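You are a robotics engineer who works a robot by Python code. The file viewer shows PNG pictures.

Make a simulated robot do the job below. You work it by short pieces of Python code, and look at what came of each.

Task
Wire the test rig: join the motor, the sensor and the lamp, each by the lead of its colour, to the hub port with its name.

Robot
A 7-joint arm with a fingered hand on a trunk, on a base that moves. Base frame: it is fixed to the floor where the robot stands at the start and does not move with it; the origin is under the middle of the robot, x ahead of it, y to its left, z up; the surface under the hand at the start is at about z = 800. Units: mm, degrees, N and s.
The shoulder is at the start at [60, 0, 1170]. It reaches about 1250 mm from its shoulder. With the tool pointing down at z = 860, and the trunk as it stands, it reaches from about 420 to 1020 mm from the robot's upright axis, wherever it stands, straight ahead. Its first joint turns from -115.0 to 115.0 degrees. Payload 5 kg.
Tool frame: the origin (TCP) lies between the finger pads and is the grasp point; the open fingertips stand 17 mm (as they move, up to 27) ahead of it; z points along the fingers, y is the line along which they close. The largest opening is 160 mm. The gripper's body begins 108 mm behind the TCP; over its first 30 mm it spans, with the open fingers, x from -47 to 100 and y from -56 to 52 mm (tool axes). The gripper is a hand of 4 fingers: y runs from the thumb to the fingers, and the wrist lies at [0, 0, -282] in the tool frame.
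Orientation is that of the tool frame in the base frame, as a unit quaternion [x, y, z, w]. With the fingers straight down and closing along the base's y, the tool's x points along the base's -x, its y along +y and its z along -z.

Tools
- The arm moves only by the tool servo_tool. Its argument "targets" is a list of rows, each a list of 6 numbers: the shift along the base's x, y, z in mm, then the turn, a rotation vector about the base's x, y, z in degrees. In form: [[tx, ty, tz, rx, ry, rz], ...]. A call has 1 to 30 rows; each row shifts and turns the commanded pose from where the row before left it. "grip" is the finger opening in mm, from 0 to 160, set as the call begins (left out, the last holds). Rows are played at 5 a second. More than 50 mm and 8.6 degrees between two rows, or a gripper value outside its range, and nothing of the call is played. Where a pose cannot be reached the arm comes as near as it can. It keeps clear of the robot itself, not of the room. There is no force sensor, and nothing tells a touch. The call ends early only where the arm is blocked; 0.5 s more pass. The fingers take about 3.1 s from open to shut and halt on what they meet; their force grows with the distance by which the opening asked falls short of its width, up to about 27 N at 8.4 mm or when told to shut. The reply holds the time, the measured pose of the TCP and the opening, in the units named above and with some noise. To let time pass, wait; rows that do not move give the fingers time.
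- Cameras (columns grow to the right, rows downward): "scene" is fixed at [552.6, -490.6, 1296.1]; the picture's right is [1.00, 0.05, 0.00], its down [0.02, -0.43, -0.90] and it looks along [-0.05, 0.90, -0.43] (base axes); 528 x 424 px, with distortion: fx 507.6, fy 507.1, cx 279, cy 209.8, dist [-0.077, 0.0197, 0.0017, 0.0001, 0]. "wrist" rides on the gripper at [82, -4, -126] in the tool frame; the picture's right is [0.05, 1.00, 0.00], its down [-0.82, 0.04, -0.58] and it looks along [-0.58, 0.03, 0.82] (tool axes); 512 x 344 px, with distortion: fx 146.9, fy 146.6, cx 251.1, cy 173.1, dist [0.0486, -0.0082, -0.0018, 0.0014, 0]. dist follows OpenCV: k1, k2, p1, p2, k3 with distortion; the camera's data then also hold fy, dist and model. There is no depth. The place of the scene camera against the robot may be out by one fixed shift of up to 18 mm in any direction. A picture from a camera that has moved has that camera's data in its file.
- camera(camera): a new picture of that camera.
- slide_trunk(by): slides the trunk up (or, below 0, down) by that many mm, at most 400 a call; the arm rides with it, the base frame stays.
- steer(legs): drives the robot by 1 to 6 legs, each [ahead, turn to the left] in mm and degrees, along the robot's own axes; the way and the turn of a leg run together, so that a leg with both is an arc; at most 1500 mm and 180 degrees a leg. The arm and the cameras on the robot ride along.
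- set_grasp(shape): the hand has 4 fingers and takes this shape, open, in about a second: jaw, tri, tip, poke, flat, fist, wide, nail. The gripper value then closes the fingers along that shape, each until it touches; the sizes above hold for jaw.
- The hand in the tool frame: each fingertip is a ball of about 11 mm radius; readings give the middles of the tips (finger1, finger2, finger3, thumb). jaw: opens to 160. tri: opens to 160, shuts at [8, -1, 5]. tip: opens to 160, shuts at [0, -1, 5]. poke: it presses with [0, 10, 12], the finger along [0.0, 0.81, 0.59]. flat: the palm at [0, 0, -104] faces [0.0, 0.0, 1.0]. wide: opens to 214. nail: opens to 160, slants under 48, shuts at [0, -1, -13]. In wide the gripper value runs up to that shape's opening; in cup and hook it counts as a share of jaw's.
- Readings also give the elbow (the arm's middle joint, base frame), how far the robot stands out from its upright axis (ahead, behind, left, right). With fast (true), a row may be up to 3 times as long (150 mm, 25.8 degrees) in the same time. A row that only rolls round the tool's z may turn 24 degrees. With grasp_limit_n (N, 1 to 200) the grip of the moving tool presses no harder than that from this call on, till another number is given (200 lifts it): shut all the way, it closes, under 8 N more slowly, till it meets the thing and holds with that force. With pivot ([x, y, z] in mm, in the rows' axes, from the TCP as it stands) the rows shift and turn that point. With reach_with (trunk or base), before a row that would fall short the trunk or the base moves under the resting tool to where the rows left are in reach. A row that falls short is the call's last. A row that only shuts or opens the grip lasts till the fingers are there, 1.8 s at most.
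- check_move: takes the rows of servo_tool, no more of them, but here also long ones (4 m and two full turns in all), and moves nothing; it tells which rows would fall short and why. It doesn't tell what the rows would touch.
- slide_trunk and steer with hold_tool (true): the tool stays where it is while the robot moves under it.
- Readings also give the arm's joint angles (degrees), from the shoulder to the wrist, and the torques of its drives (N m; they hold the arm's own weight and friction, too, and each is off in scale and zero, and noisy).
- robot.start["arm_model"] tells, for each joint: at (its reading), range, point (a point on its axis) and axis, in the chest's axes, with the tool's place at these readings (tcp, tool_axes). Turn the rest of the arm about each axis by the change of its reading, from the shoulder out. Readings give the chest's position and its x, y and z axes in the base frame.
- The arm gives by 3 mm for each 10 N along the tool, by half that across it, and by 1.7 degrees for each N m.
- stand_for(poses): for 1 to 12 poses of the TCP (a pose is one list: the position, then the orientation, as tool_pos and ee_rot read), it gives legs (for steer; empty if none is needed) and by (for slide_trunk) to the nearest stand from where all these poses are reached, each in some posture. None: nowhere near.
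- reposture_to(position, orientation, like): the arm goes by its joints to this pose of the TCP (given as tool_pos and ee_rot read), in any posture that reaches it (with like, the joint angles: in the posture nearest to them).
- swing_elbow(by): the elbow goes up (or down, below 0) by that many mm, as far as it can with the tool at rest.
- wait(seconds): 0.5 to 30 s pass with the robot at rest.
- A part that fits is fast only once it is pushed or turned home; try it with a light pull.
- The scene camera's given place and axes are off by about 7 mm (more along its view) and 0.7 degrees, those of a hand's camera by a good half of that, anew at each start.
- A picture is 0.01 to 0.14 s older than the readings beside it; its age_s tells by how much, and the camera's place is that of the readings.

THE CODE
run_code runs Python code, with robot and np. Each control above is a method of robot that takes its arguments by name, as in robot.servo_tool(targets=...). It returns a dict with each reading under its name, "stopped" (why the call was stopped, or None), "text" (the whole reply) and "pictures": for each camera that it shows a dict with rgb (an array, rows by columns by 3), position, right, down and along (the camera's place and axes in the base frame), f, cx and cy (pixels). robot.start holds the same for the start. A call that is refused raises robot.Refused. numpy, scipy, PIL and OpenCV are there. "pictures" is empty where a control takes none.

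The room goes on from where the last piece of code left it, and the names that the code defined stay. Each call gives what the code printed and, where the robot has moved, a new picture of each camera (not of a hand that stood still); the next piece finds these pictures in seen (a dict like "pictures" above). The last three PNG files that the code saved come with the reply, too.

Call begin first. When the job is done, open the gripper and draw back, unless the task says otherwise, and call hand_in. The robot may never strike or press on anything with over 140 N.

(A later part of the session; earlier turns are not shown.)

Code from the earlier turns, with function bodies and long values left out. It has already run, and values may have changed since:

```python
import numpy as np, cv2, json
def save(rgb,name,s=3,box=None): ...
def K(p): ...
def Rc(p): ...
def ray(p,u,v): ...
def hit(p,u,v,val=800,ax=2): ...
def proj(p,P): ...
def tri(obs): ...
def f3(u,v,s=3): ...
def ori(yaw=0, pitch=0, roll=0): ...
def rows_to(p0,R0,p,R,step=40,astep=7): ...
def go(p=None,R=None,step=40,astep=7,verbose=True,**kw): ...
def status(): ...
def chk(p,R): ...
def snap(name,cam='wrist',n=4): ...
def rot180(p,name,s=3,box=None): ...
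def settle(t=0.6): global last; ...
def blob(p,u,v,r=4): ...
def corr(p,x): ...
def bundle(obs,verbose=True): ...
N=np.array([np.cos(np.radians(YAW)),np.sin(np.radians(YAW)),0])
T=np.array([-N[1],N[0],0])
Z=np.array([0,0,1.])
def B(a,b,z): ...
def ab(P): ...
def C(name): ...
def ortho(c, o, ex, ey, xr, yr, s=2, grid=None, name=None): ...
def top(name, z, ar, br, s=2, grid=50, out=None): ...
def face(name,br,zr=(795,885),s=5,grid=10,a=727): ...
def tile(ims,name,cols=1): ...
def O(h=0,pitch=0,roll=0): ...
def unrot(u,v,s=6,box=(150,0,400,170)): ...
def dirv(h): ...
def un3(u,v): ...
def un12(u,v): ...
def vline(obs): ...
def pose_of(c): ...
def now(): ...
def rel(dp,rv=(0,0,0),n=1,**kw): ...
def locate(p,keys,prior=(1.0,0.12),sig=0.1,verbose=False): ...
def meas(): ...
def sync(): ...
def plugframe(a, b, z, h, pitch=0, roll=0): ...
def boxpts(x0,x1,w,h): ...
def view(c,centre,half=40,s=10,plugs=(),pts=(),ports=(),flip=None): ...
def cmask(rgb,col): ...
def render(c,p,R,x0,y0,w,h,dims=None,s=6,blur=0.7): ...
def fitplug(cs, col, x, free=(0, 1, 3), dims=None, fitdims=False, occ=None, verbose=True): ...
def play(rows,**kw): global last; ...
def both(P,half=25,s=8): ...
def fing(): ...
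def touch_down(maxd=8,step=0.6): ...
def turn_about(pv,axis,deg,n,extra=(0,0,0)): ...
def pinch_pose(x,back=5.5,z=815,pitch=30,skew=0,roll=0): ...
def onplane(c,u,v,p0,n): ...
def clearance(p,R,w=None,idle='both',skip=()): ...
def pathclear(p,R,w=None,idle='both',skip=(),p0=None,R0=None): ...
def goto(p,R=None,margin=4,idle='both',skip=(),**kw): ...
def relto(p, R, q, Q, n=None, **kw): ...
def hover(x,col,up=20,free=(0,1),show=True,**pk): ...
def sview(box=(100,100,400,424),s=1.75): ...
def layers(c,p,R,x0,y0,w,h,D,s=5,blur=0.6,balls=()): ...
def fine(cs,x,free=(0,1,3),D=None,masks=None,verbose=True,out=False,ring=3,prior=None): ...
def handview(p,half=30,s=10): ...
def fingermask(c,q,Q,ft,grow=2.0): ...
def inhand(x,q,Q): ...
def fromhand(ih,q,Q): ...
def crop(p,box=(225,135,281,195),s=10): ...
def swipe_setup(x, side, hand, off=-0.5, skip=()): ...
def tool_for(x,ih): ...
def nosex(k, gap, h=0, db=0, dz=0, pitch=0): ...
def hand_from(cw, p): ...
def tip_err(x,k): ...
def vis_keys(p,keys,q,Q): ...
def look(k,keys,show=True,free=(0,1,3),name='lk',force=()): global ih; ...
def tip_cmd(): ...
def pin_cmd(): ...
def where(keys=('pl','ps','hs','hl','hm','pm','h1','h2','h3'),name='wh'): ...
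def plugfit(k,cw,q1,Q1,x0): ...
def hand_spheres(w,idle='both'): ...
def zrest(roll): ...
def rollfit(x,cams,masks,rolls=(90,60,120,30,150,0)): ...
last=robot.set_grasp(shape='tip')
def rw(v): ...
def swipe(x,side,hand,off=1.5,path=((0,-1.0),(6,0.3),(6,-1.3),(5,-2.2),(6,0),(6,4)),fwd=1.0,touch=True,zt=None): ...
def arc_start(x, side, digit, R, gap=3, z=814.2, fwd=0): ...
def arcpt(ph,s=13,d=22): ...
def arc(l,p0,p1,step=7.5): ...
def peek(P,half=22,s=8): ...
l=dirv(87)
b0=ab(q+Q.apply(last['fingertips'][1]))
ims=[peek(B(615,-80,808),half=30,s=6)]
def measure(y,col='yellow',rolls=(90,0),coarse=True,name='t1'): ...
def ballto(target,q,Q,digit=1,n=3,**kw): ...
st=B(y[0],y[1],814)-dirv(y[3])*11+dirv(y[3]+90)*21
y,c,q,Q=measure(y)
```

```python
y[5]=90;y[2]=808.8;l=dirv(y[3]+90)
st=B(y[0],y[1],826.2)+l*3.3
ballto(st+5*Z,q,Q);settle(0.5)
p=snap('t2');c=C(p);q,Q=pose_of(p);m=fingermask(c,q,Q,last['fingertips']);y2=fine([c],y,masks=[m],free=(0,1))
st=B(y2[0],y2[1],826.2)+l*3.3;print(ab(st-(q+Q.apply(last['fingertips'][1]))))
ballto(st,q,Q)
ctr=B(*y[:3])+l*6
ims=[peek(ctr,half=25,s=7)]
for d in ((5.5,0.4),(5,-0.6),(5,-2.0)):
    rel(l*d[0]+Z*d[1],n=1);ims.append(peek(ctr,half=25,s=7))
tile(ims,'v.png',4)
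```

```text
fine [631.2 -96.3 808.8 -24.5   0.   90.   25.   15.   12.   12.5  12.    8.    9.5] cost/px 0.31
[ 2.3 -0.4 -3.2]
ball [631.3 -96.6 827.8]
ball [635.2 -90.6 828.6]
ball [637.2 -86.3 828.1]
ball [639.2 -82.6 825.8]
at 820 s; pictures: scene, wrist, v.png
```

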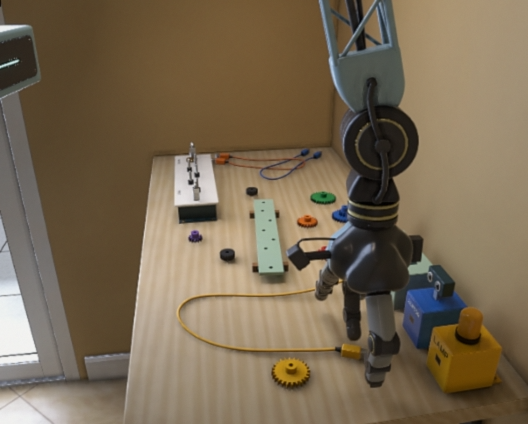

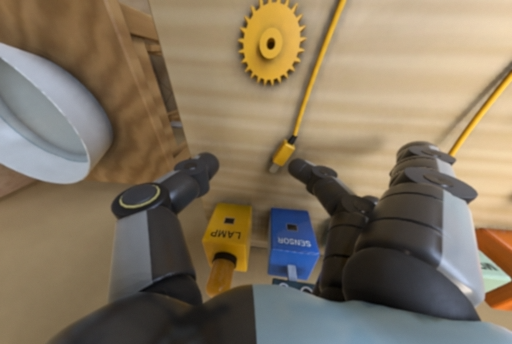

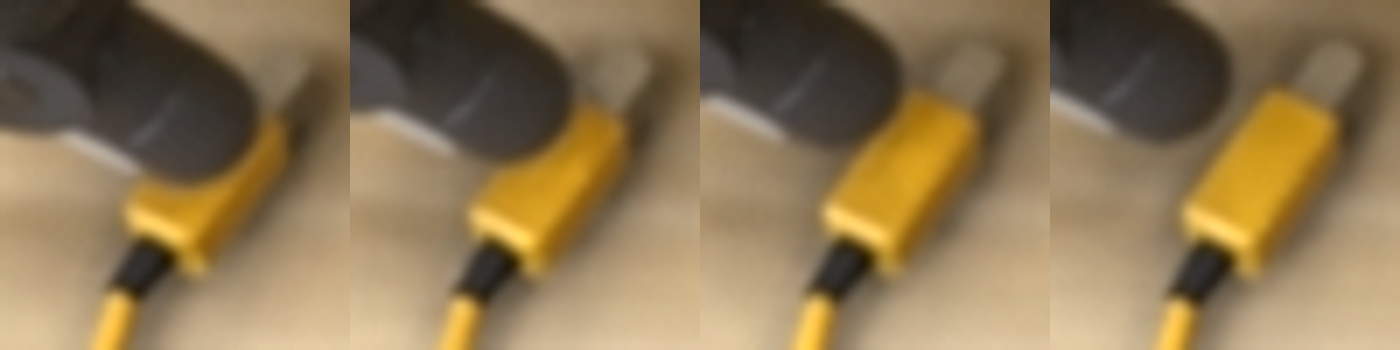

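```python
rel(5*Z);p=snap('t2',n=1);q,Q=pose_of(p)
ballto(st+3*Z-l*3,q,Q);rel(l*3,n=2);settle(0.5)
p=snap('t2',n=1);q,Q=pose_of(p);print(ab(st-(q+Q.apply(last['fingertips'][1]))))
ballto(st-1.5*Z,q,Q)
ims=[peek(ctr,half=25,s=7)]
for d in ((5.5,0.2),(5,-0.8),(5,-2.2)):
    rel(l*d[0]+Z*d[1],n=1);ims.append(peek(ctr,half=25,s=7))
tile(ims,'v.png',4)
```

```text
[ 1.5  0.7 -2.3]
ball [633.2 -94.1 828.2]
ball [635.1 -91.7 826.2]
ball [639.  -82.3 824.5]
ball [640.1 -81.7 824. ]
at 826 s; pictures: scene, wrist, v.png
```

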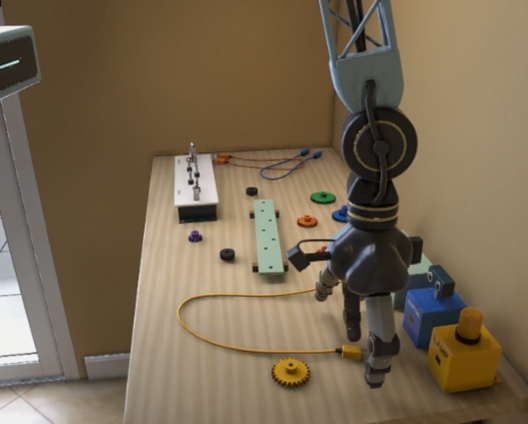

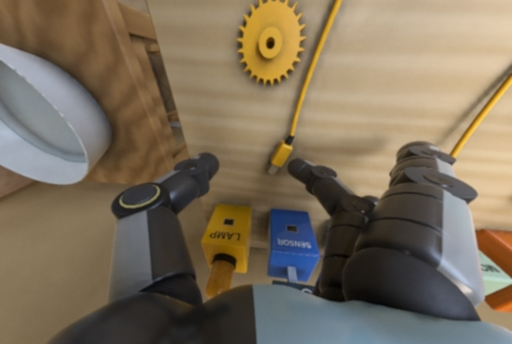

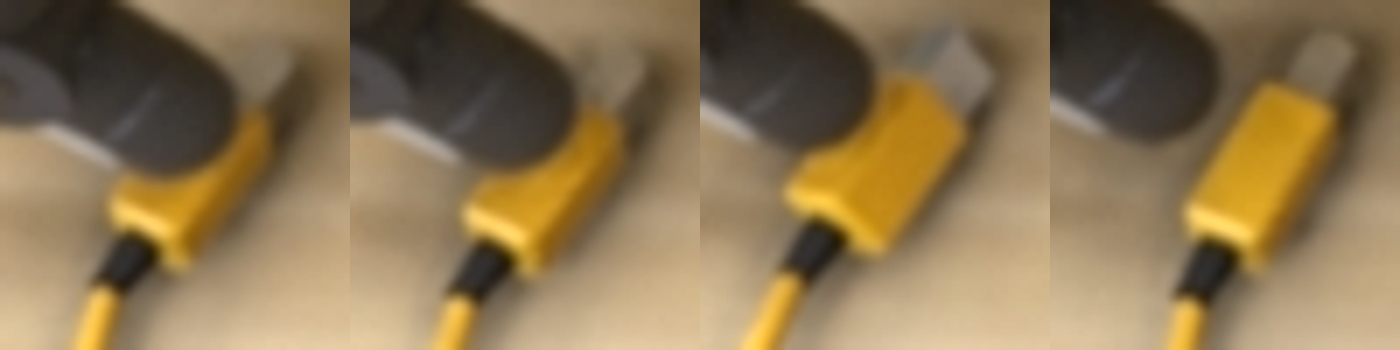

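```python
def tipover(y,l,path,off=2.0,z=825.2,col='yellow',show=True,fwd=0.5,peeks=True):
    rel(8*Z);settle(0.5)
    y,c,q,Q=measure(y,col,rolls=(90,));y[5]=90;y[2]=808.8
    l=dirv(y[3]+90)*np.sign(l@dirv(y[3]+90))
    st=B(y[0],y[1],z)+l*off+dirv(y[3])*fwd
    ballto(st+7*Z-l*4,q,Q);rel(l*4-2*Z,n=2);settle(0.6)
    p=snap('t2',n=2);c=C(p);q,Q=pose_of(p);y2=fine([c],y,masks=[fingermask(c,q,Q,last['fingertips'])],free=(0,1),verbose=False)
    st=B(y2[0],y2[1],z)+l*off+dirv(y[3])*fwd;print('to go',ab(st-(q+Q.apply(last['fingertips'][1]))))
    ballto(st,q,Q);settle(0.5)
    ctr=B(*y[:3])+l*4;ims=[peek(ctr,half=25,s=7)]
    for seg in path:
        play([rw(l*d[0]+Z*d[1]) for d in seg]);settle(0.5);ims.append(peek(ctr,half=25,s=7))
    tile(ims,'v.png',4);return y2,l
y,l=tipover(y,l,[[(5,0),(3.5,-0.8)],[(0,-2.5),(0,-2.5)],[(2,6),(0,8)]])
```

```text
(0.33, [629.9, -98.1, 808.8, -21.1, 0.0, 91.5])
to go [ 1.  1. -7.]
ball [631.2 -95.9 826.4]
ball [634.4 -79.1 821.5]
ball [635.2 -86.8 817.5]
ball [636.8 -85.  832.5]
at 835 s; pictures: scene, wrist, v.png
```

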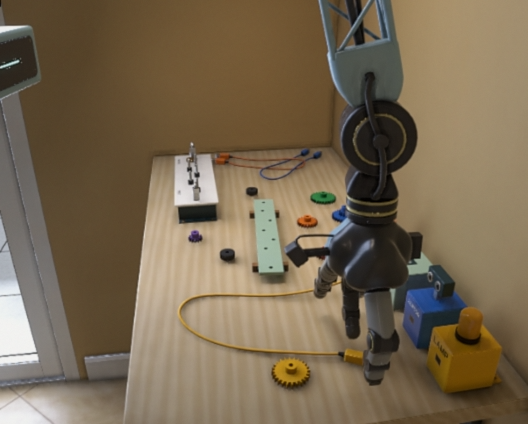

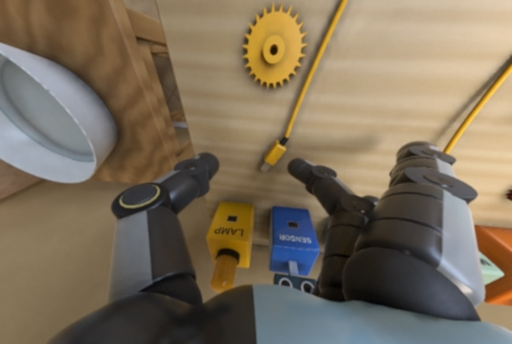

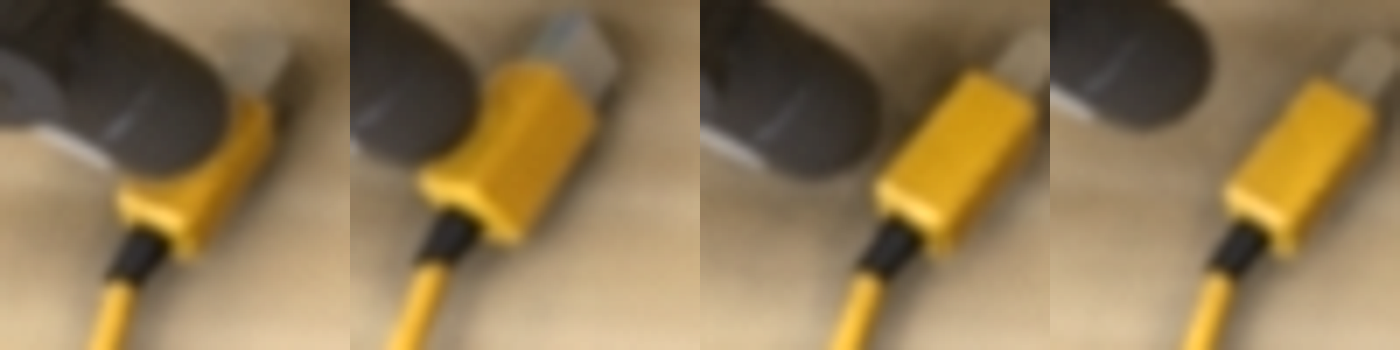

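```python
y[1]-=8;y,c,q,Q=measure(y,rolls=(90,));y[5]=90;y[2]=808.8
P,R,l=swipe_setup(y,-1,-1,off=0)
goto(B(580,-85,890),O(-50),it=0,idle='out')
rel([0,0,0],grip=160)
goto(P+45*Z,R,it=0,idle='out');settle(0.5);goto(P+8*Z,R,it=0,idle='out')
y,l=tipover(y,l,[[(5,0),(4,-0.8)],[(2,-2.0)]],fwd=1.5)
```

```text
(0.28, [631.7, -108.3, 808.8, -28.8, 0.0, 93.0])
at [581.6 -85.2 892.1] err [ 1.6 -0.2  2.1] [ 0.1 -0.2 -0.2] w 69.7 q [-12.4, 49.0, -8.0, 121.3, 31.9, 11.5, -77.1] t 837.3
at [550.3 -66.6 875.4] err [-2.1 -1.9 -0.1] [-0.2 -0.2 -0.1] w 160.0 q [-19.9, 51.0, -14.2, 124.9, 66.3, 11.9, -39.2] t 841.8
at [553.3 -63.8 838.8] err [0.9 0.9 0.3] [-0.2  0.4 -0.4] w 160.0 q [-16.2, 55.1, -9.8, 122.5, 68.1, 8.5, -41.1] t 843.2
(0.16, [630.6, -105.3, 808.8, -30.5, 0.0, 81.8])
to go [ 0.4 -0.1 -5.8]
ball [ 630.6 -108.5  824.8]
ball [ 629.8 -116.3  823.6]
ball [ 626.7 -117.4  822. ]
at 851 s; pictures: scene, wrist, v.png
```

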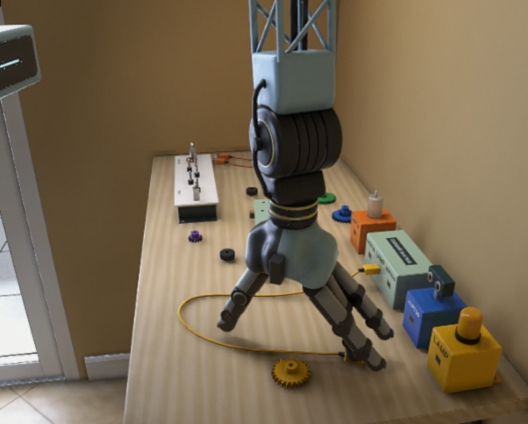

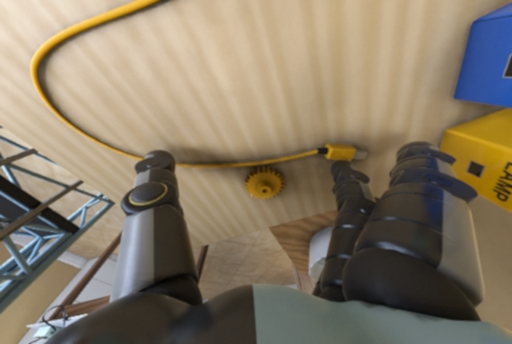

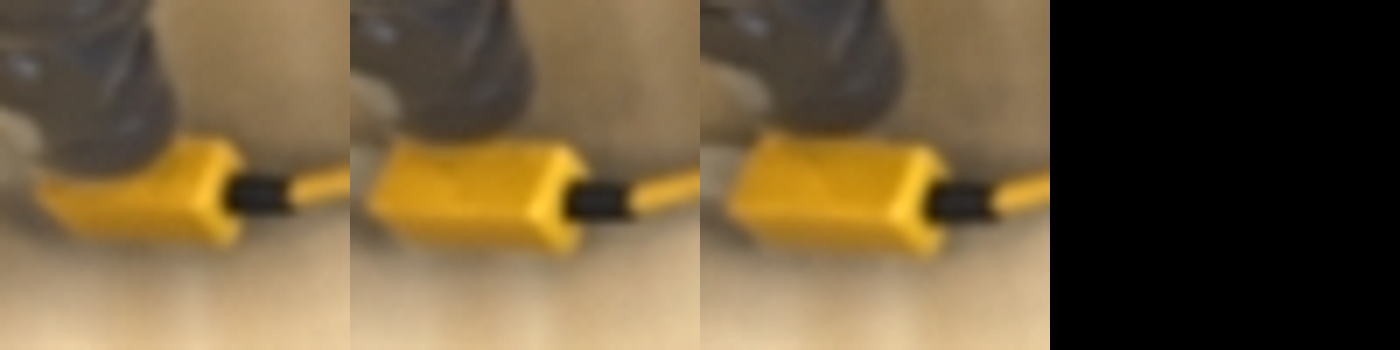

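```python
y,l=tipover(y,l,[[(4,0),(4,0)],[(4,-0.8)],[(3,-1.5)]],off=1.0,z=822.8,fwd=1.0)
```

```text
(0.21, [631.6, -106.9, 808.8, -29.6, 0.0, 81.9])
to go [ 0.7  0.6 -5.1]
ball [ 630.6 -106.1  823.5]
ball [ 628.3 -113.2  825.6]
ball [ 626.9 -115.9  825.1]
ball [ 626.7 -119.4  823.4]
at 859 s; pictures: scene, wrist, v.png
```

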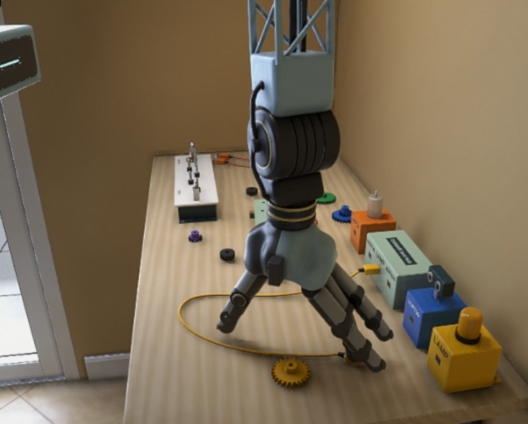

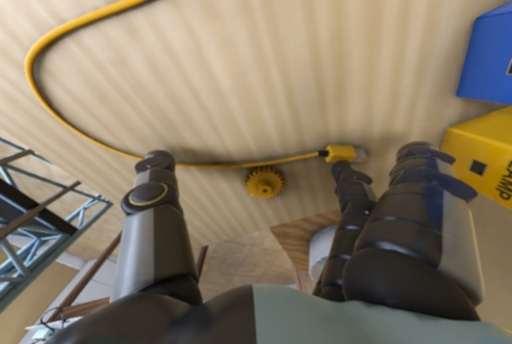

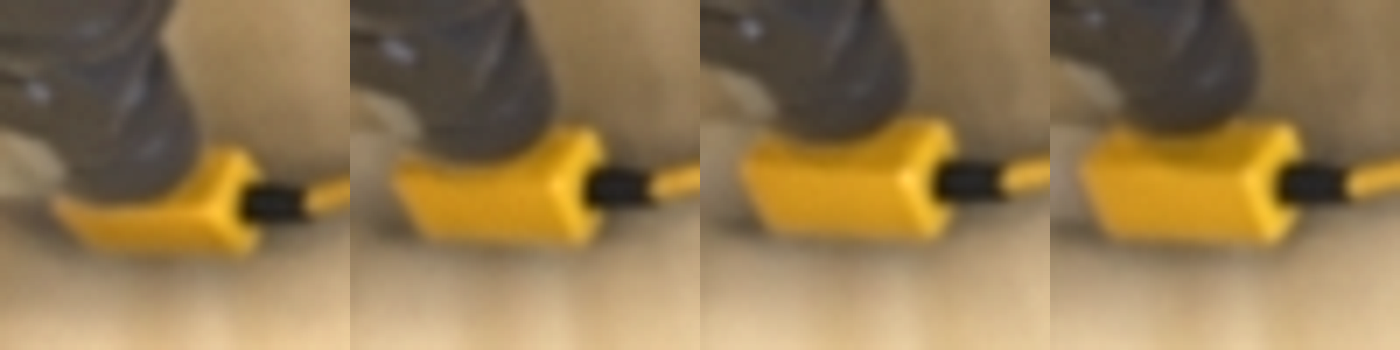

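```python
def rollnow(y,r0):
    p=snap('tmp',n=3);c=C(p);q,Q=pose_of(p);m=fingermask(c,q,Q,last['fingertips'],grow=3)
    x=np.array(y,float);x[5]=r0;x[2]=zrest(r0);x=fine([c],x,free=(0,1,3,5),masks=[m],verbose=False)
    print('plug',x.round(1),'ball',ab(q+Q.apply(last['fingertips'][1])),last['fingertips'][1]);return x,view(c,B(*x[:3]),half=25,s=7,plugs=[plugframe(*x)] if 0 else [])
yy=y.copy();yy[:2]+=ab(l)[:2]*4
yy,im=rollnow(yy,120);ims=[im]
for d in ((3,-1.8),(3,-2.0),(2,-2)):
    rel(l*d[0]+Z*d[1]);settle(0.5);yy,im=rollnow(yy,yy[5]+8);ims.append(im)
tile(ims,'v.png',4)
```

```text
plug [ 631.1 -109.   810.8  -31.7    0.   106.8] ball [ 626.7 -119.4  823.4] [-0.2, 91.2, 5.8]
plug [ 628.6 -110.9  810.6  -29.5    0.   115.7] ball [ 622.  -122.1  822.5] [0.2, 90.1, 6.5]
plug [ 631.  -104.8  810.9  -32.1    0.   155.2] ball [ 622.6 -126.3  818.6] [-0.5, 90.5, 6.8]
plug [ 631.6 -105.3  809.2  -31.5    0.   161.9] ball [ 621.2 -128.2  816.5] [-0.5, 90.5, 6.8]
at 863 s; pictures: scene, wrist, v.png
```

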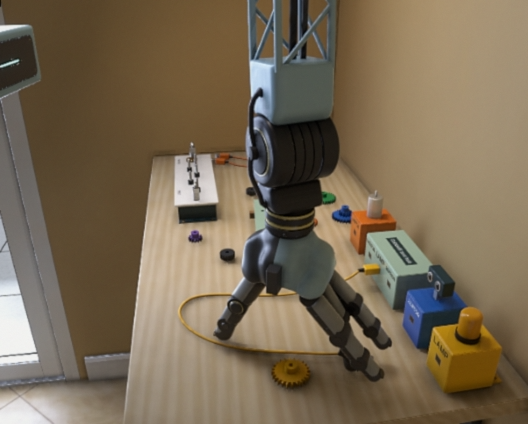

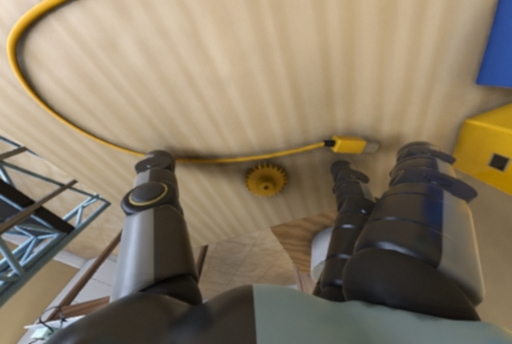

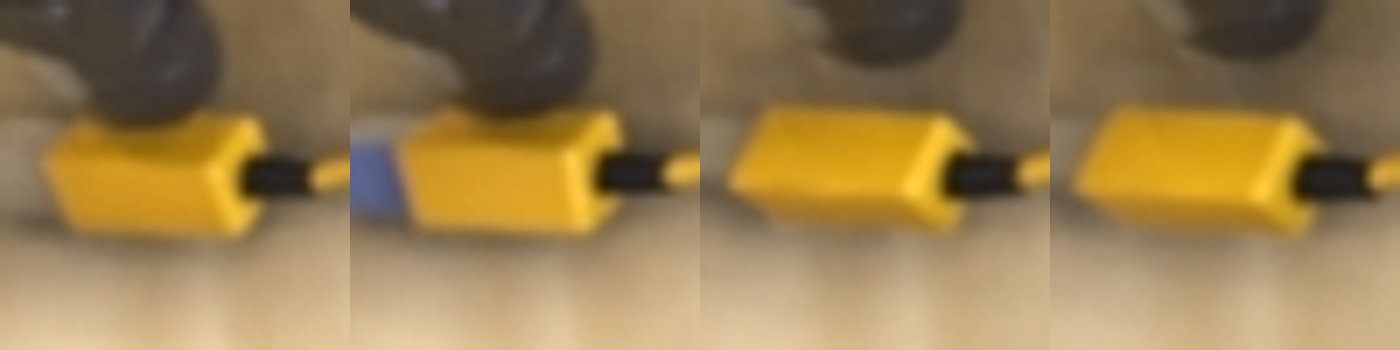

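```python
rel(14*Z,n=2);rel(-l*20,n=2)
y[5]=90
y,l=tipover(y,-l,[[(40,0),(5,6)]],off=-0.5,z=822.8,fwd=1.0)
rel(-l*30+10*Z,n=2);settle(0.5)
yy=y.copy();yy[:2]+=ab(l)[:2]*8
yy,c,q,Q=measure(yy,rolls=(90,0,45))
tile([view(c,B(*yy[:3]),half=25,s=9),view(C(snap('tmps','scene',2)),B(*yy[:3]),half=25,s=9)],'v2.png',2)
```

```text
(0.15, [630.4, -105.8, 808.8, -29.9, 0.0, 82.6])
to go [ 1.5  0.2 -3.8]
ball [ 635.1 -107.5  823.8]
ball [653.8 -64.9 828.9]
(0.14, [633.4, -103.9, 808.8, -30.7, 0.0, 83.6])
(0.17, [633.3, -104.8, 807.3, -30.0, 0.0, 2.2])
(0.27, [631.7, -103.0, 810.8, -34.4, 0.0, 47.4])
at 872 s; pictures: scene, wrist, v.png, v2.png
```

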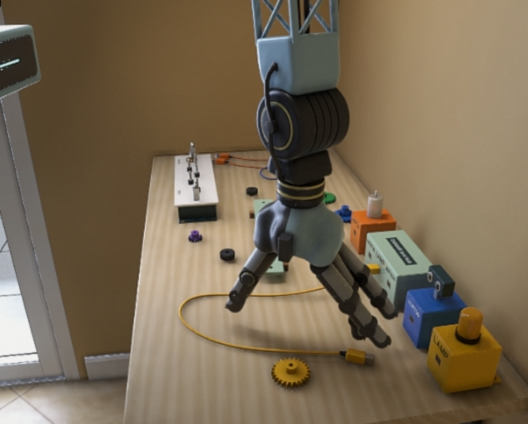

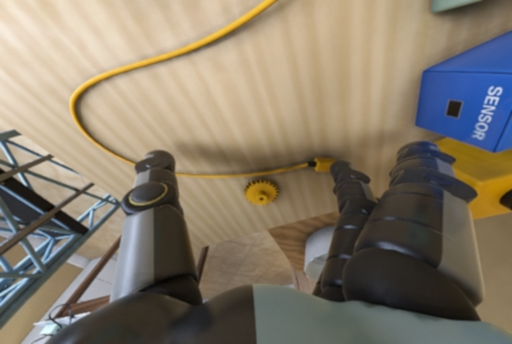

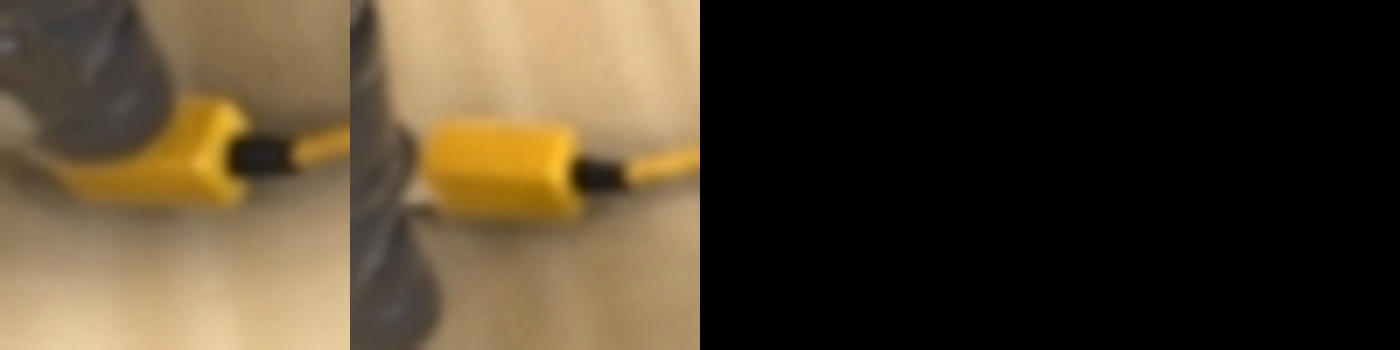

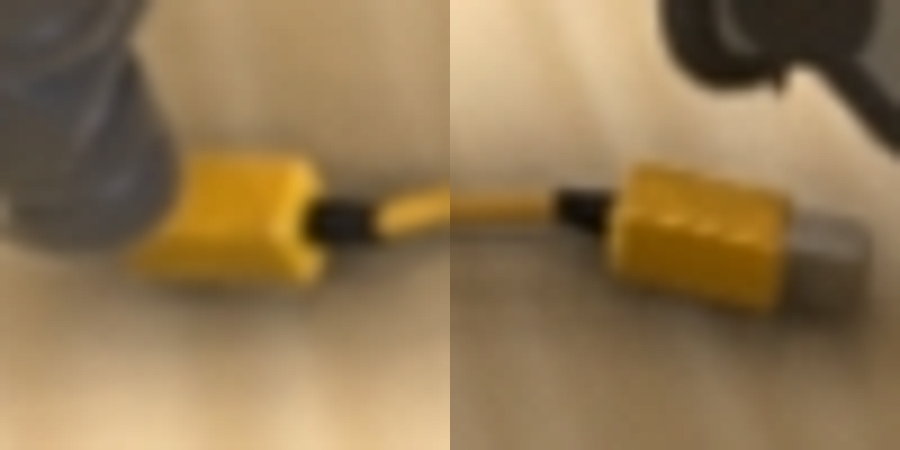

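```python
y=yy.copy();y[5]=90;y[2]=808.8
rel(25*Z,n=2);rel([0,0,0],grip=30,grasp_limit_n=200);settle(1.0)
goto(B(615,-110,870),O(-60),it=0,idle='out')
R=O(y[3]+5,0,0)
goto(B(628,-115,850),R,it=0,idle='out');rel([0,0,0],grip=0,grasp_limit_n=12);settle(1.0);print(last['fingertips'])
p=snap('t1');c=C(p);q,Q=pose_of(p)
tile(both(B(*y[:3]),half=30,s=8),'v.png',2)
```

```text
Traceback (most recent call last):
  File "code122", line 3, in <module>
    goto(B(615,-110,870),O(-60),it=0,idle='out')
    ~~~~^^^^^^^^^^^^^^^^^^^^^^^^^^^^^^^^^^^^^^^^
  File "code39", line 44, in goto
    if c[0]<min(margin,c0-0.5): raise RuntimeError('too close %s'%(c,))
                                ^^^^^^^^^^^^^^^^^^^^^^^^^^^^^^^^^^^^^^^
RuntimeError: too close (-1.8, 'shead', 'idleO', np.float64(1.0))
at 877 s; pictures: scene, wrist
```

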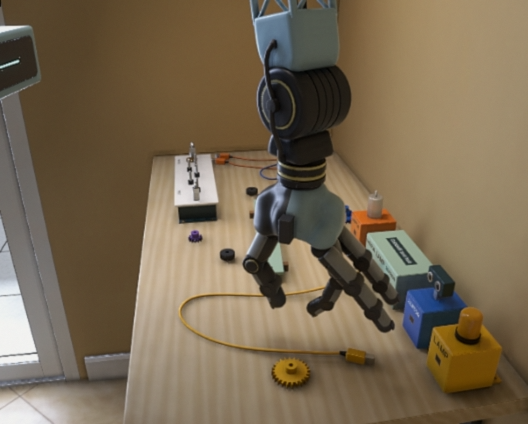

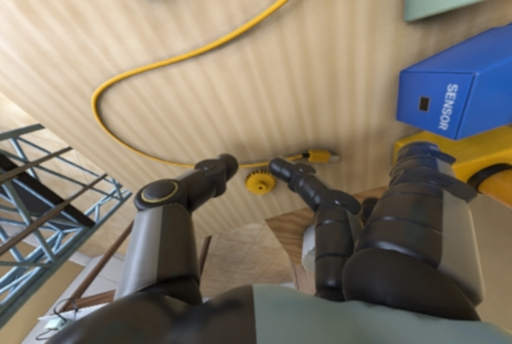

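```python
R=O(y[3]+6,0,0)
goto(B(570,-100,880),R,it=0,idle='out');rel([0,0,0],grip=0,grasp_limit_n=12);settle(1.0);print(last['fingertips'])
goto(B(620,-112,850),R,it=0,idle='in');settle(0.5)
l=dirv(y[3]+90)
p=snap('t1');c=C(p);q,Q=pose_of(p)
y2=fine([c],y,masks=[fingermask(c,q,Q,last['fingertips'])])
st=B(y2[0],y2[1],824.5)+l*0.5+dirv(y[3])*0.5;P=st-Q.apply(last['fingertips'][1]);print(ab(P),clearance(P+l*30,Q,idle='in')[:3])
tile(both(B(*y[:3]),half=30,s=8),'v.png',2)
```

```text
at [568.1 -98.7 882.6] err [-1.9  1.3  2.6] [0.  0.3 0.3] w 31.0 q [-6.1, 49.7, -2.8, 122.0, 13.7, 8.9, -87.8] t 880.5
[[30.4, 98.2, 3.1], [0.1, 7.4, 5.8], [-30.6, 96.2, 4.4], [0.0, -11.3, 3.9]]
at [ 620.3 -111.3  848.9] err [ 0.3  0.7 -1.1] [-0.  -0.   0.2] w 0.0 q [-6.1, 55.2, -3.3, 113.1, 12.8, 12.0, -86.8] t 884.6
fine [ 634.4 -104.2  808.8  -26.4    0.    90.    25.    15.    12.    12.5   12.     8.     9.5] cost/px 0.25
[ 632.1 -110.8  830.3] [(1.9, 'hub', 'idleI'), (12.3, 'table', 'thumb'), (15.0, 'sensor', 'idleI')]
at 885 s; pictures: scene, wrist, v.png
```

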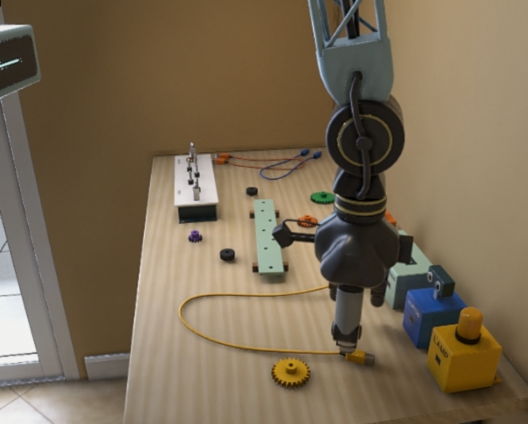

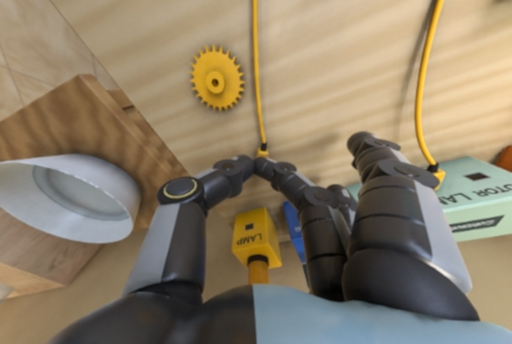

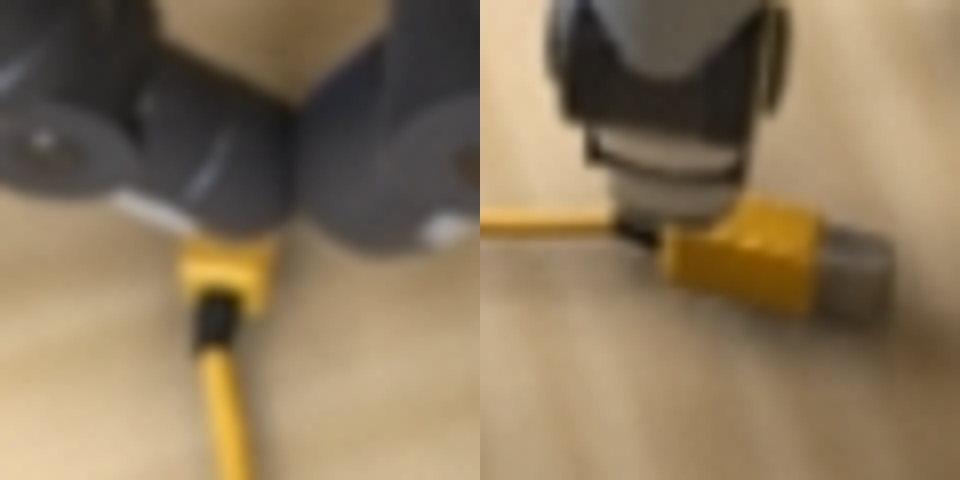

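```python
R=O(-12,0,0);goto(B(618,-112,850),R,it=0,idle='out')
rel([0,0,0],grip=3.2);settle(1.0);print(last['fingertips'])
p=snap('t1');c=C(p);q,Q=pose_of(p)
y=np.array([634,-104,808.8,-28,0,90.]);l=dirv(y[3]+90)
st=B(y[0],y[1],824.3)+l*0.5+dirv(y[3])*0.5;P=st-Q.apply(last['fingertips'][1]);print(ab(P),clearance(P+l*28,Q,idle='both')[:3])
```

```text
at [ 617.9 -112.4  851.2] err [-0.1 -0.4  1.2] [-0.1 -0.2  0. ] w 0.0 q [-4.4, 54.9, -1.6, 113.7, 6.4, 11.3, -93.7] t 885.8
[[29.2, 125.3, -15.3], [-0.5, 11.7, 6.1], [-29.7, 122.4, -13.2], [-0.8, -14.0, 3.5]]
[ 631.7 -115.1  830.4] [(12.4, 'table', 'finger'), (15.2, 'hub', 'idleO'), (16.2, 'p_hl', 'idleO')]
at 888 s; pictures: scene, wrist
```

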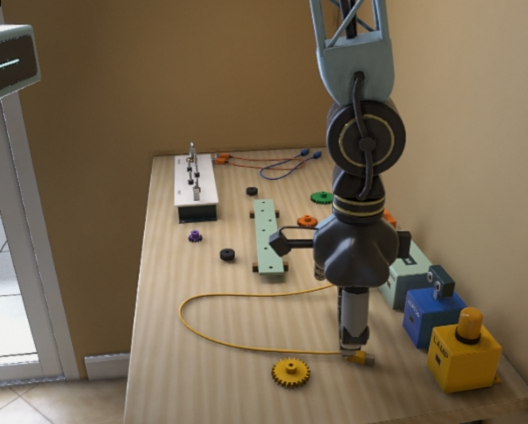

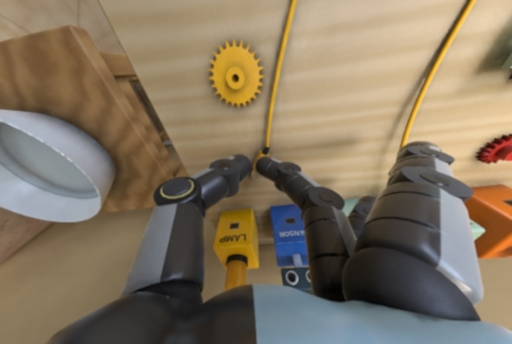

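```python
st=B(y[0],y[1],824.5)+l*0.5-dirv(y[3])*2.5
ballto(st+7*Z-l*4,q,Q);rel(l*4-2*Z,n=2);settle(0.6)
p=snap('t2',n=2);q,Q=pose_of(p);print('to go',ab(st-(q+Q.apply(last['fingertips'][1]))))
ballto(st,q,Q);settle(0.5)
ctr=B(*y[:3])+l*6;ims=[peek(ctr,half=25,s=7)]
for seg in [[(5,0),(5,0)],[(4,0),(4,0)],[(4,0),(4,0)]]:
    play([rw(l*d[0]+Z*d[1]) for d in seg]);settle(0.5);ims.append(peek(ctr,half=25,s=7));print(fing())
tile(ims,'v.png',4)
```

```text
to go [ 0.   1.1 -5.1]
ball [ 630.3 -102.4  827.2]
ball [636.9 -88.5 823.3]
(3.7, (0.1, 17.1, 7.9), (-0.8, -14.0, 3.5))
ball [638.3 -86.9 823.7]
(2.4, (-0.3, 12.8, 7.6), (0.2, -15.3, 3.9))
ball [643.5 -78.9 822. ]
(4.0, (-0.3, 12.8, 7.6), (0.0, -14.1, 3.7))
at 897 s; pictures: scene, wrist, v.png
```

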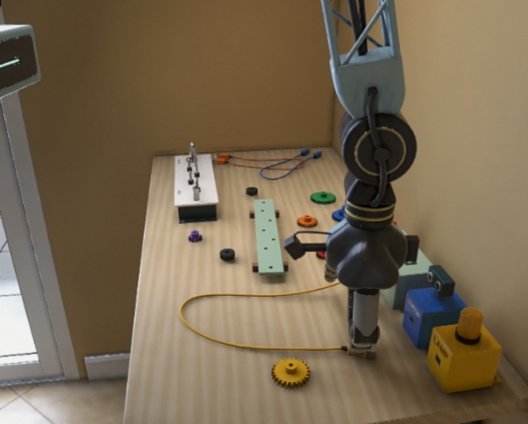

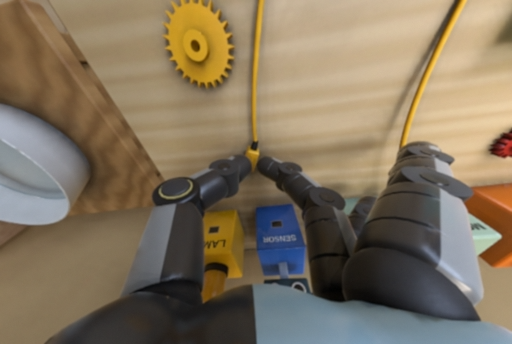

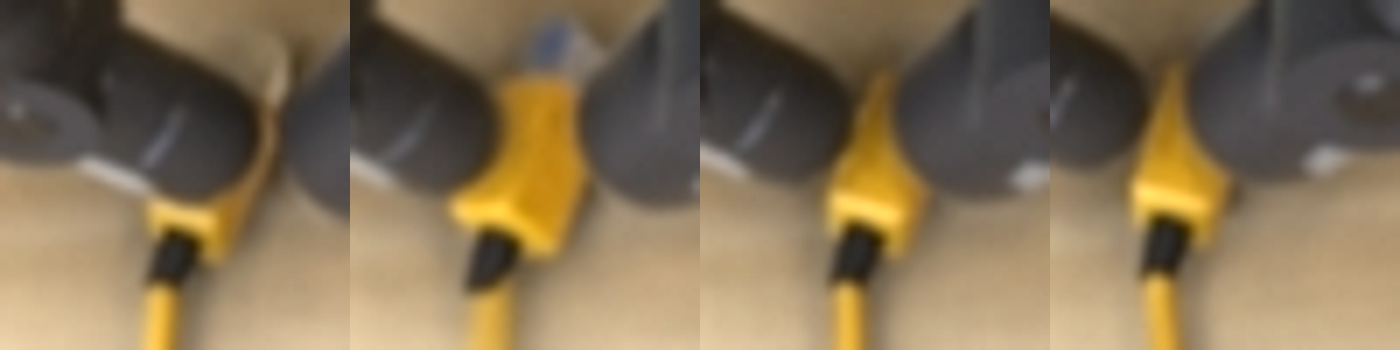

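```python
rel(20*Z,n=2);rel([0,0,0],grip=30);settle(0.6)
y[0]+=6;y[1]+=12;y[3]=-20
goto(B(630,-90,850),O(-15,0,0),it=0,idle='out');settle(0.5)
y,c,q,Q=measure(y,rolls=(90,0));y[5]=90;y[2]=808.8
R=O(y[3]+4,0,17);l=dirv(y[3]+90)
rel([0,0,0],grip=5);settle(0.8);print(last['fingertips'])
st=B(y[0],y[1],825)+l*0.0-dirv(y[3])*0.5;P=st-R.apply(last['fingertips'][1]);print(ab(P),ab(P+R.apply(last['fingertips'][3])),clearance(P+l*30,R,idle='both')[:3])
goto(P+15*Z-l*4,R,it=0,idle='out');settle(0.5)
tile(both(B(*y[:3]),half=30,s=8),'v.png',2)
```

```text
at [630.6 -90.7 851.5] err [ 0.6 -0.7  1.5] [ 0.   0.3 -0.1] w 27.2 q [-7.4, 55.0, -2.4, 112.2, 8.4, 13.2, -90.1] t 900.0
(0.31, [640.2, -95.0, 808.8, -23.2, 0.0, 86.6])
(0.41, [641.4, -94.9, 807.3, -21.4, 0.0, 1.0])
[[29.2, 125.3, -15.3], [0.2, 13.3, 6.8], [-29.4, 119.8, -11.3], [-0.3, -15.1, 4.0]]
[ 635.1 -108.8  827.6] [ 631.  -121.4  819.4] [(5.6, 'table', 'thumb'), (6.5, 'hub', 'idleO'), (25.0, 'sensor', 'idleI')]
at [ 634.2 -113.3  842.4] err [ 0.7 -0.9 -0.2] [0.1 0.1 0.2] w 4.5 q [17.1, 58.8, 14.4, 111.3, 21.9, 12.7, -114.8] t 904.0
at 905 s; pictures: scene, wrist, v.png
```

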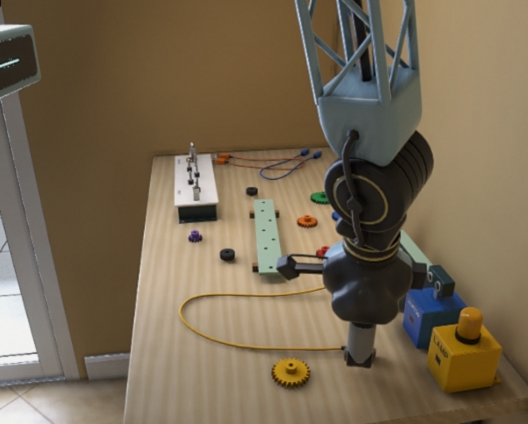

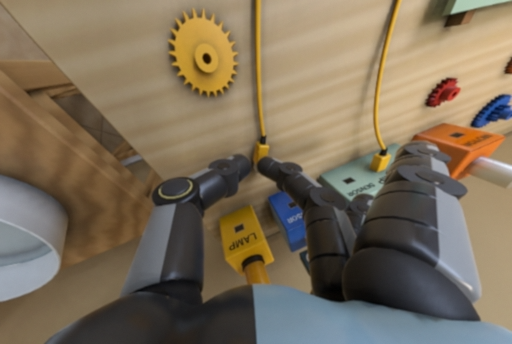

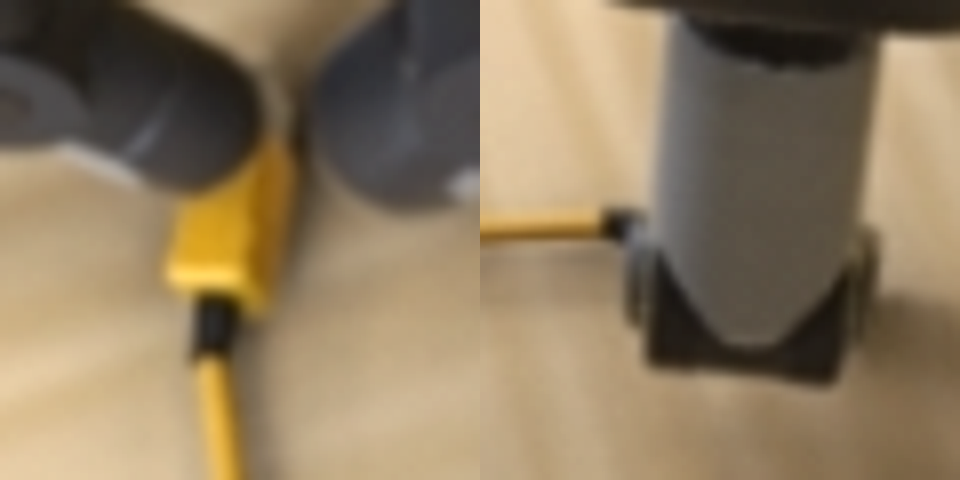

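```python
rel(l*4-8*Z,n=2);settle(0.6)
p=snap('t2',n=2);q,Q=pose_of(p);print('to go',ab(st-(q+Q.apply(last['fingertips'][1]))))
ballto(st-0.5*Z,q,Q);settle(0.5)
def peek2(P,half=25,s=7):
    p=snap('tmp',n=2);q,Q=pose_of(p);o=B(y[0],y[1],801.3)
    f=q+Q.apply(last['fingertips'][1])-o;t=q+Q.apply(last['fingertips'][3])-o
    print('finger (%.1f,%.1f) thumb (%.1f,%.1f)'%(f@l,f[2],t@l,t[2]),fing());return view(C(p),P,half=half,s=s)
ctr=B(*y[:3])+l*6;ims=[peek2(ctr)]
for seg in [[(5,0),(5,0)],[(3,0)]]:
    play([rw(l*d[0]+Z*d[1]) for d in seg]);settle(0.5);ims.append(peek2(ctr))
tile(ims,'v.png',4)
```

```text
to go [ 0.3 -0.4 -4.8]
finger (0.2,26.5) thumb (-26.9,20.4) (5.2, (0.2, 12.7, 6.3), (-0.3, -15.1, 4.0))
finger (10.5,26.4) thumb (-18.1,20.2) (5.5, (-0.3, 14.1, 6.6), (-0.3, -15.1, 4.0))
finger (12.2,23.1) thumb (-15.5,17.8) (4.0, (0.0, 13.0, 7.1), (-0.3, -15.1, 4.0))
at 910 s; pictures: scene, wrist, v.png
```

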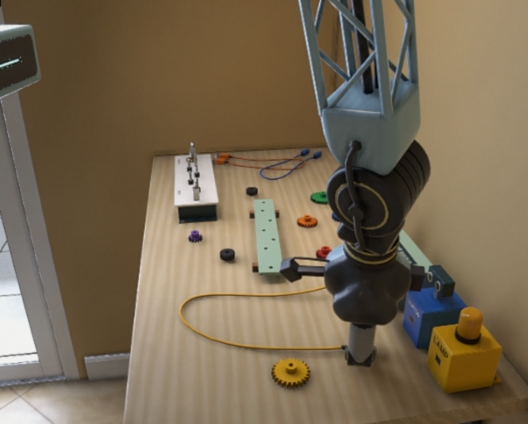

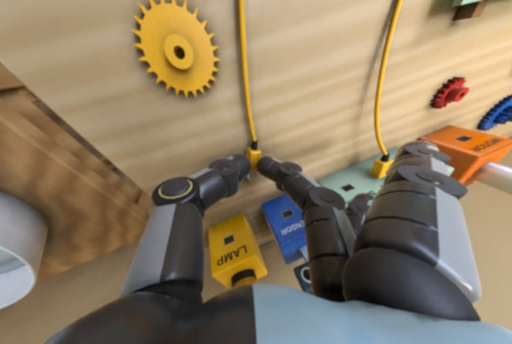

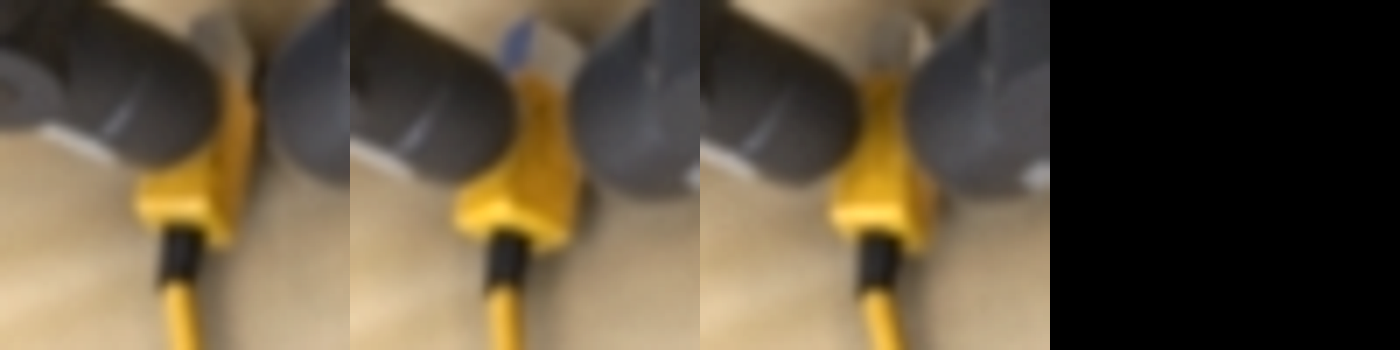

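```python
rel(22*Z,n=2);rel([0,0,0],grip=22);settle(0.6)
y[0]+=2;y[1]+=4
goto(B(622,-84,845),O(-8,0,0),it=0,idle='out');settle(0.5)
y,c,q,Q=measure(y,rolls=(90,0));y[5]=90;y[2]=808.8
tile([top('t1',808,(570,680),(-130,-50),s=6,grid=10)],'v.png',1)
print(ab(B(*y[:3])-dirv(y[3])*22))
```

```text
at [621.7 -84.9 844.7] err [-0.3 -0.9 -0.3] [ 0.1 -0.3  0. ] w 21.6 q [-7.3, 55.4, -1.7, 113.5, 7.9, 10.8, -96.4] t 913.2
(0.21, [639.9, -92.3, 808.8, -22.3, 0.0, 88.2])
(0.27, [640.7, -92.6, 807.3, -22.2, 0.0, 5.5])
[619.5 -84.  808.8]
at 914 s; pictures: scene, wrist, v.png
```

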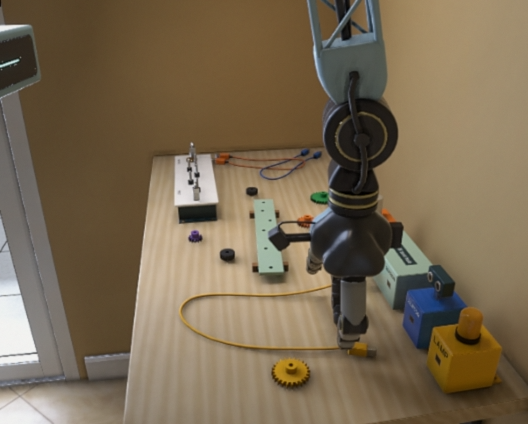

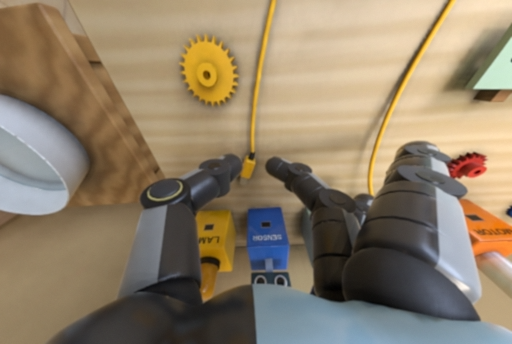

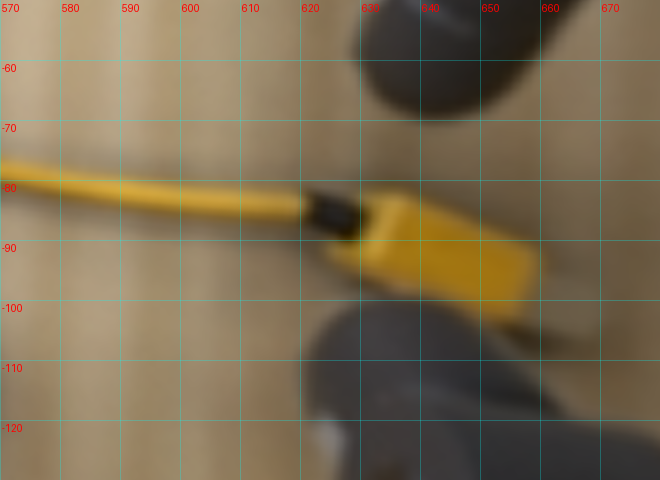

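```python
R=O(-5,0,0);P=B(613,-83.6,814)-R.apply([0,-2,5])
sync();relto(P+4*Z,R,q,Q);settle(0.5)
def touch2(maxd=9,step=0.7):
    f0=np.array(last['fingertips']);w0=last['width'];d=0
    while d<maxd:
        rel([0,0,-step]);d+=step
        f=np.array(last['fingertips'])
        if np.abs(f-f0)[[1,3]].max()>0.25 or abs(last['width']-w0)>0.35: break
    print('touch after %.1f'%d,ab(meas()[0]),fing());return d<maxd
touch2()
rel([0,0,-1.5])
rel([0,0,0],grip=0,grasp_limit_n=10);settle(1.3);print(fing())
ims=[peek(B(625,-86,808),half=30,s=6)]
rel([0,0,4],n=2);rel([0,0,14],n=3);settle(0.5);print(fing())
ims.append(peek(B(625,-86,815),half=30,s=6));ims.append(view(C(snap('tmps','scene',2)),B(625,-86,815),half=30,s=6))
tile(ims,'v.png',3)
```

```text
touch after 4.9 [613.5 -82.4 818.1] (22.8, (0.0, 20.6, 5.7), (-0.2, -24.2, 3.8))
(0.1, (-0.5, 6.4, 6.0), (-0.7, -12.3, 5.3))
ball [615.2 -74.2 812.8]
(0.1, (0.3, 5.9, 7.7), (-0.3, -11.2, 4.5))
ball [614.4 -76.4 826.9]
at 924 s; pictures: scene, wrist, v.png
```

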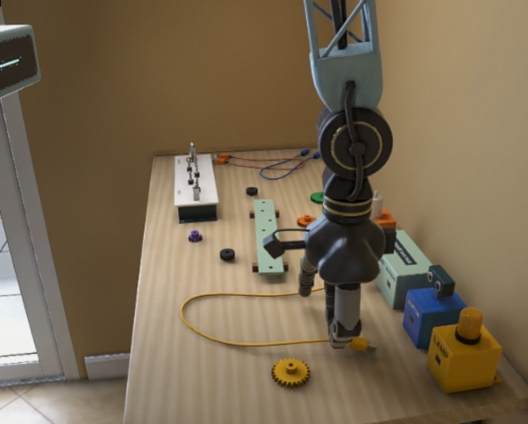

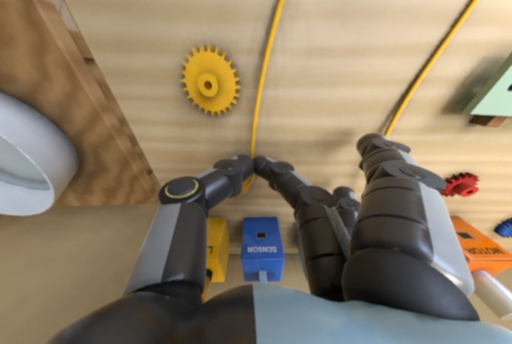

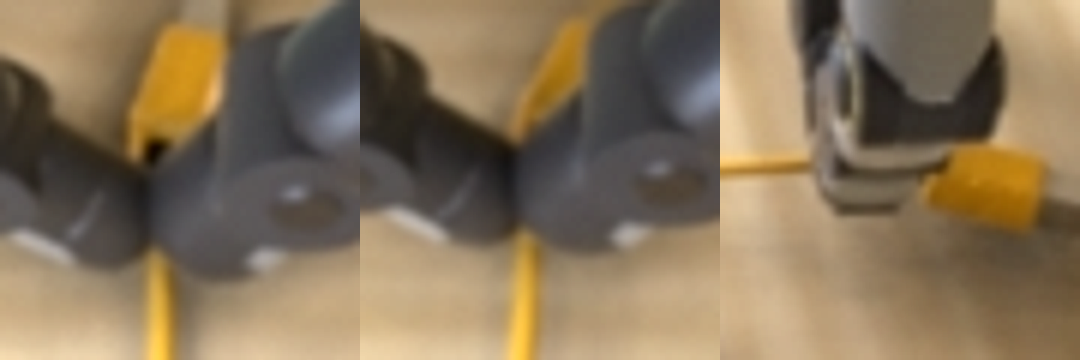

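```python
rel(14*N+5*T+20*Z,n=4);rel(11*N+20*T+14*Z,n=4);rel(8*T,n=2);settle(1.0);print(fing())
q,Q=meas();print(ab(q))
tile(both(q-35*Z+5*N,half=30,s=8),'v.png',2)
```

```text
(0.1, (0.0, 5.4, 7.3), (-0.3, -11.2, 4.5))
[637.8 -49.2 869.3]
at 929 s; pictures: scene, wrist, v.png
```

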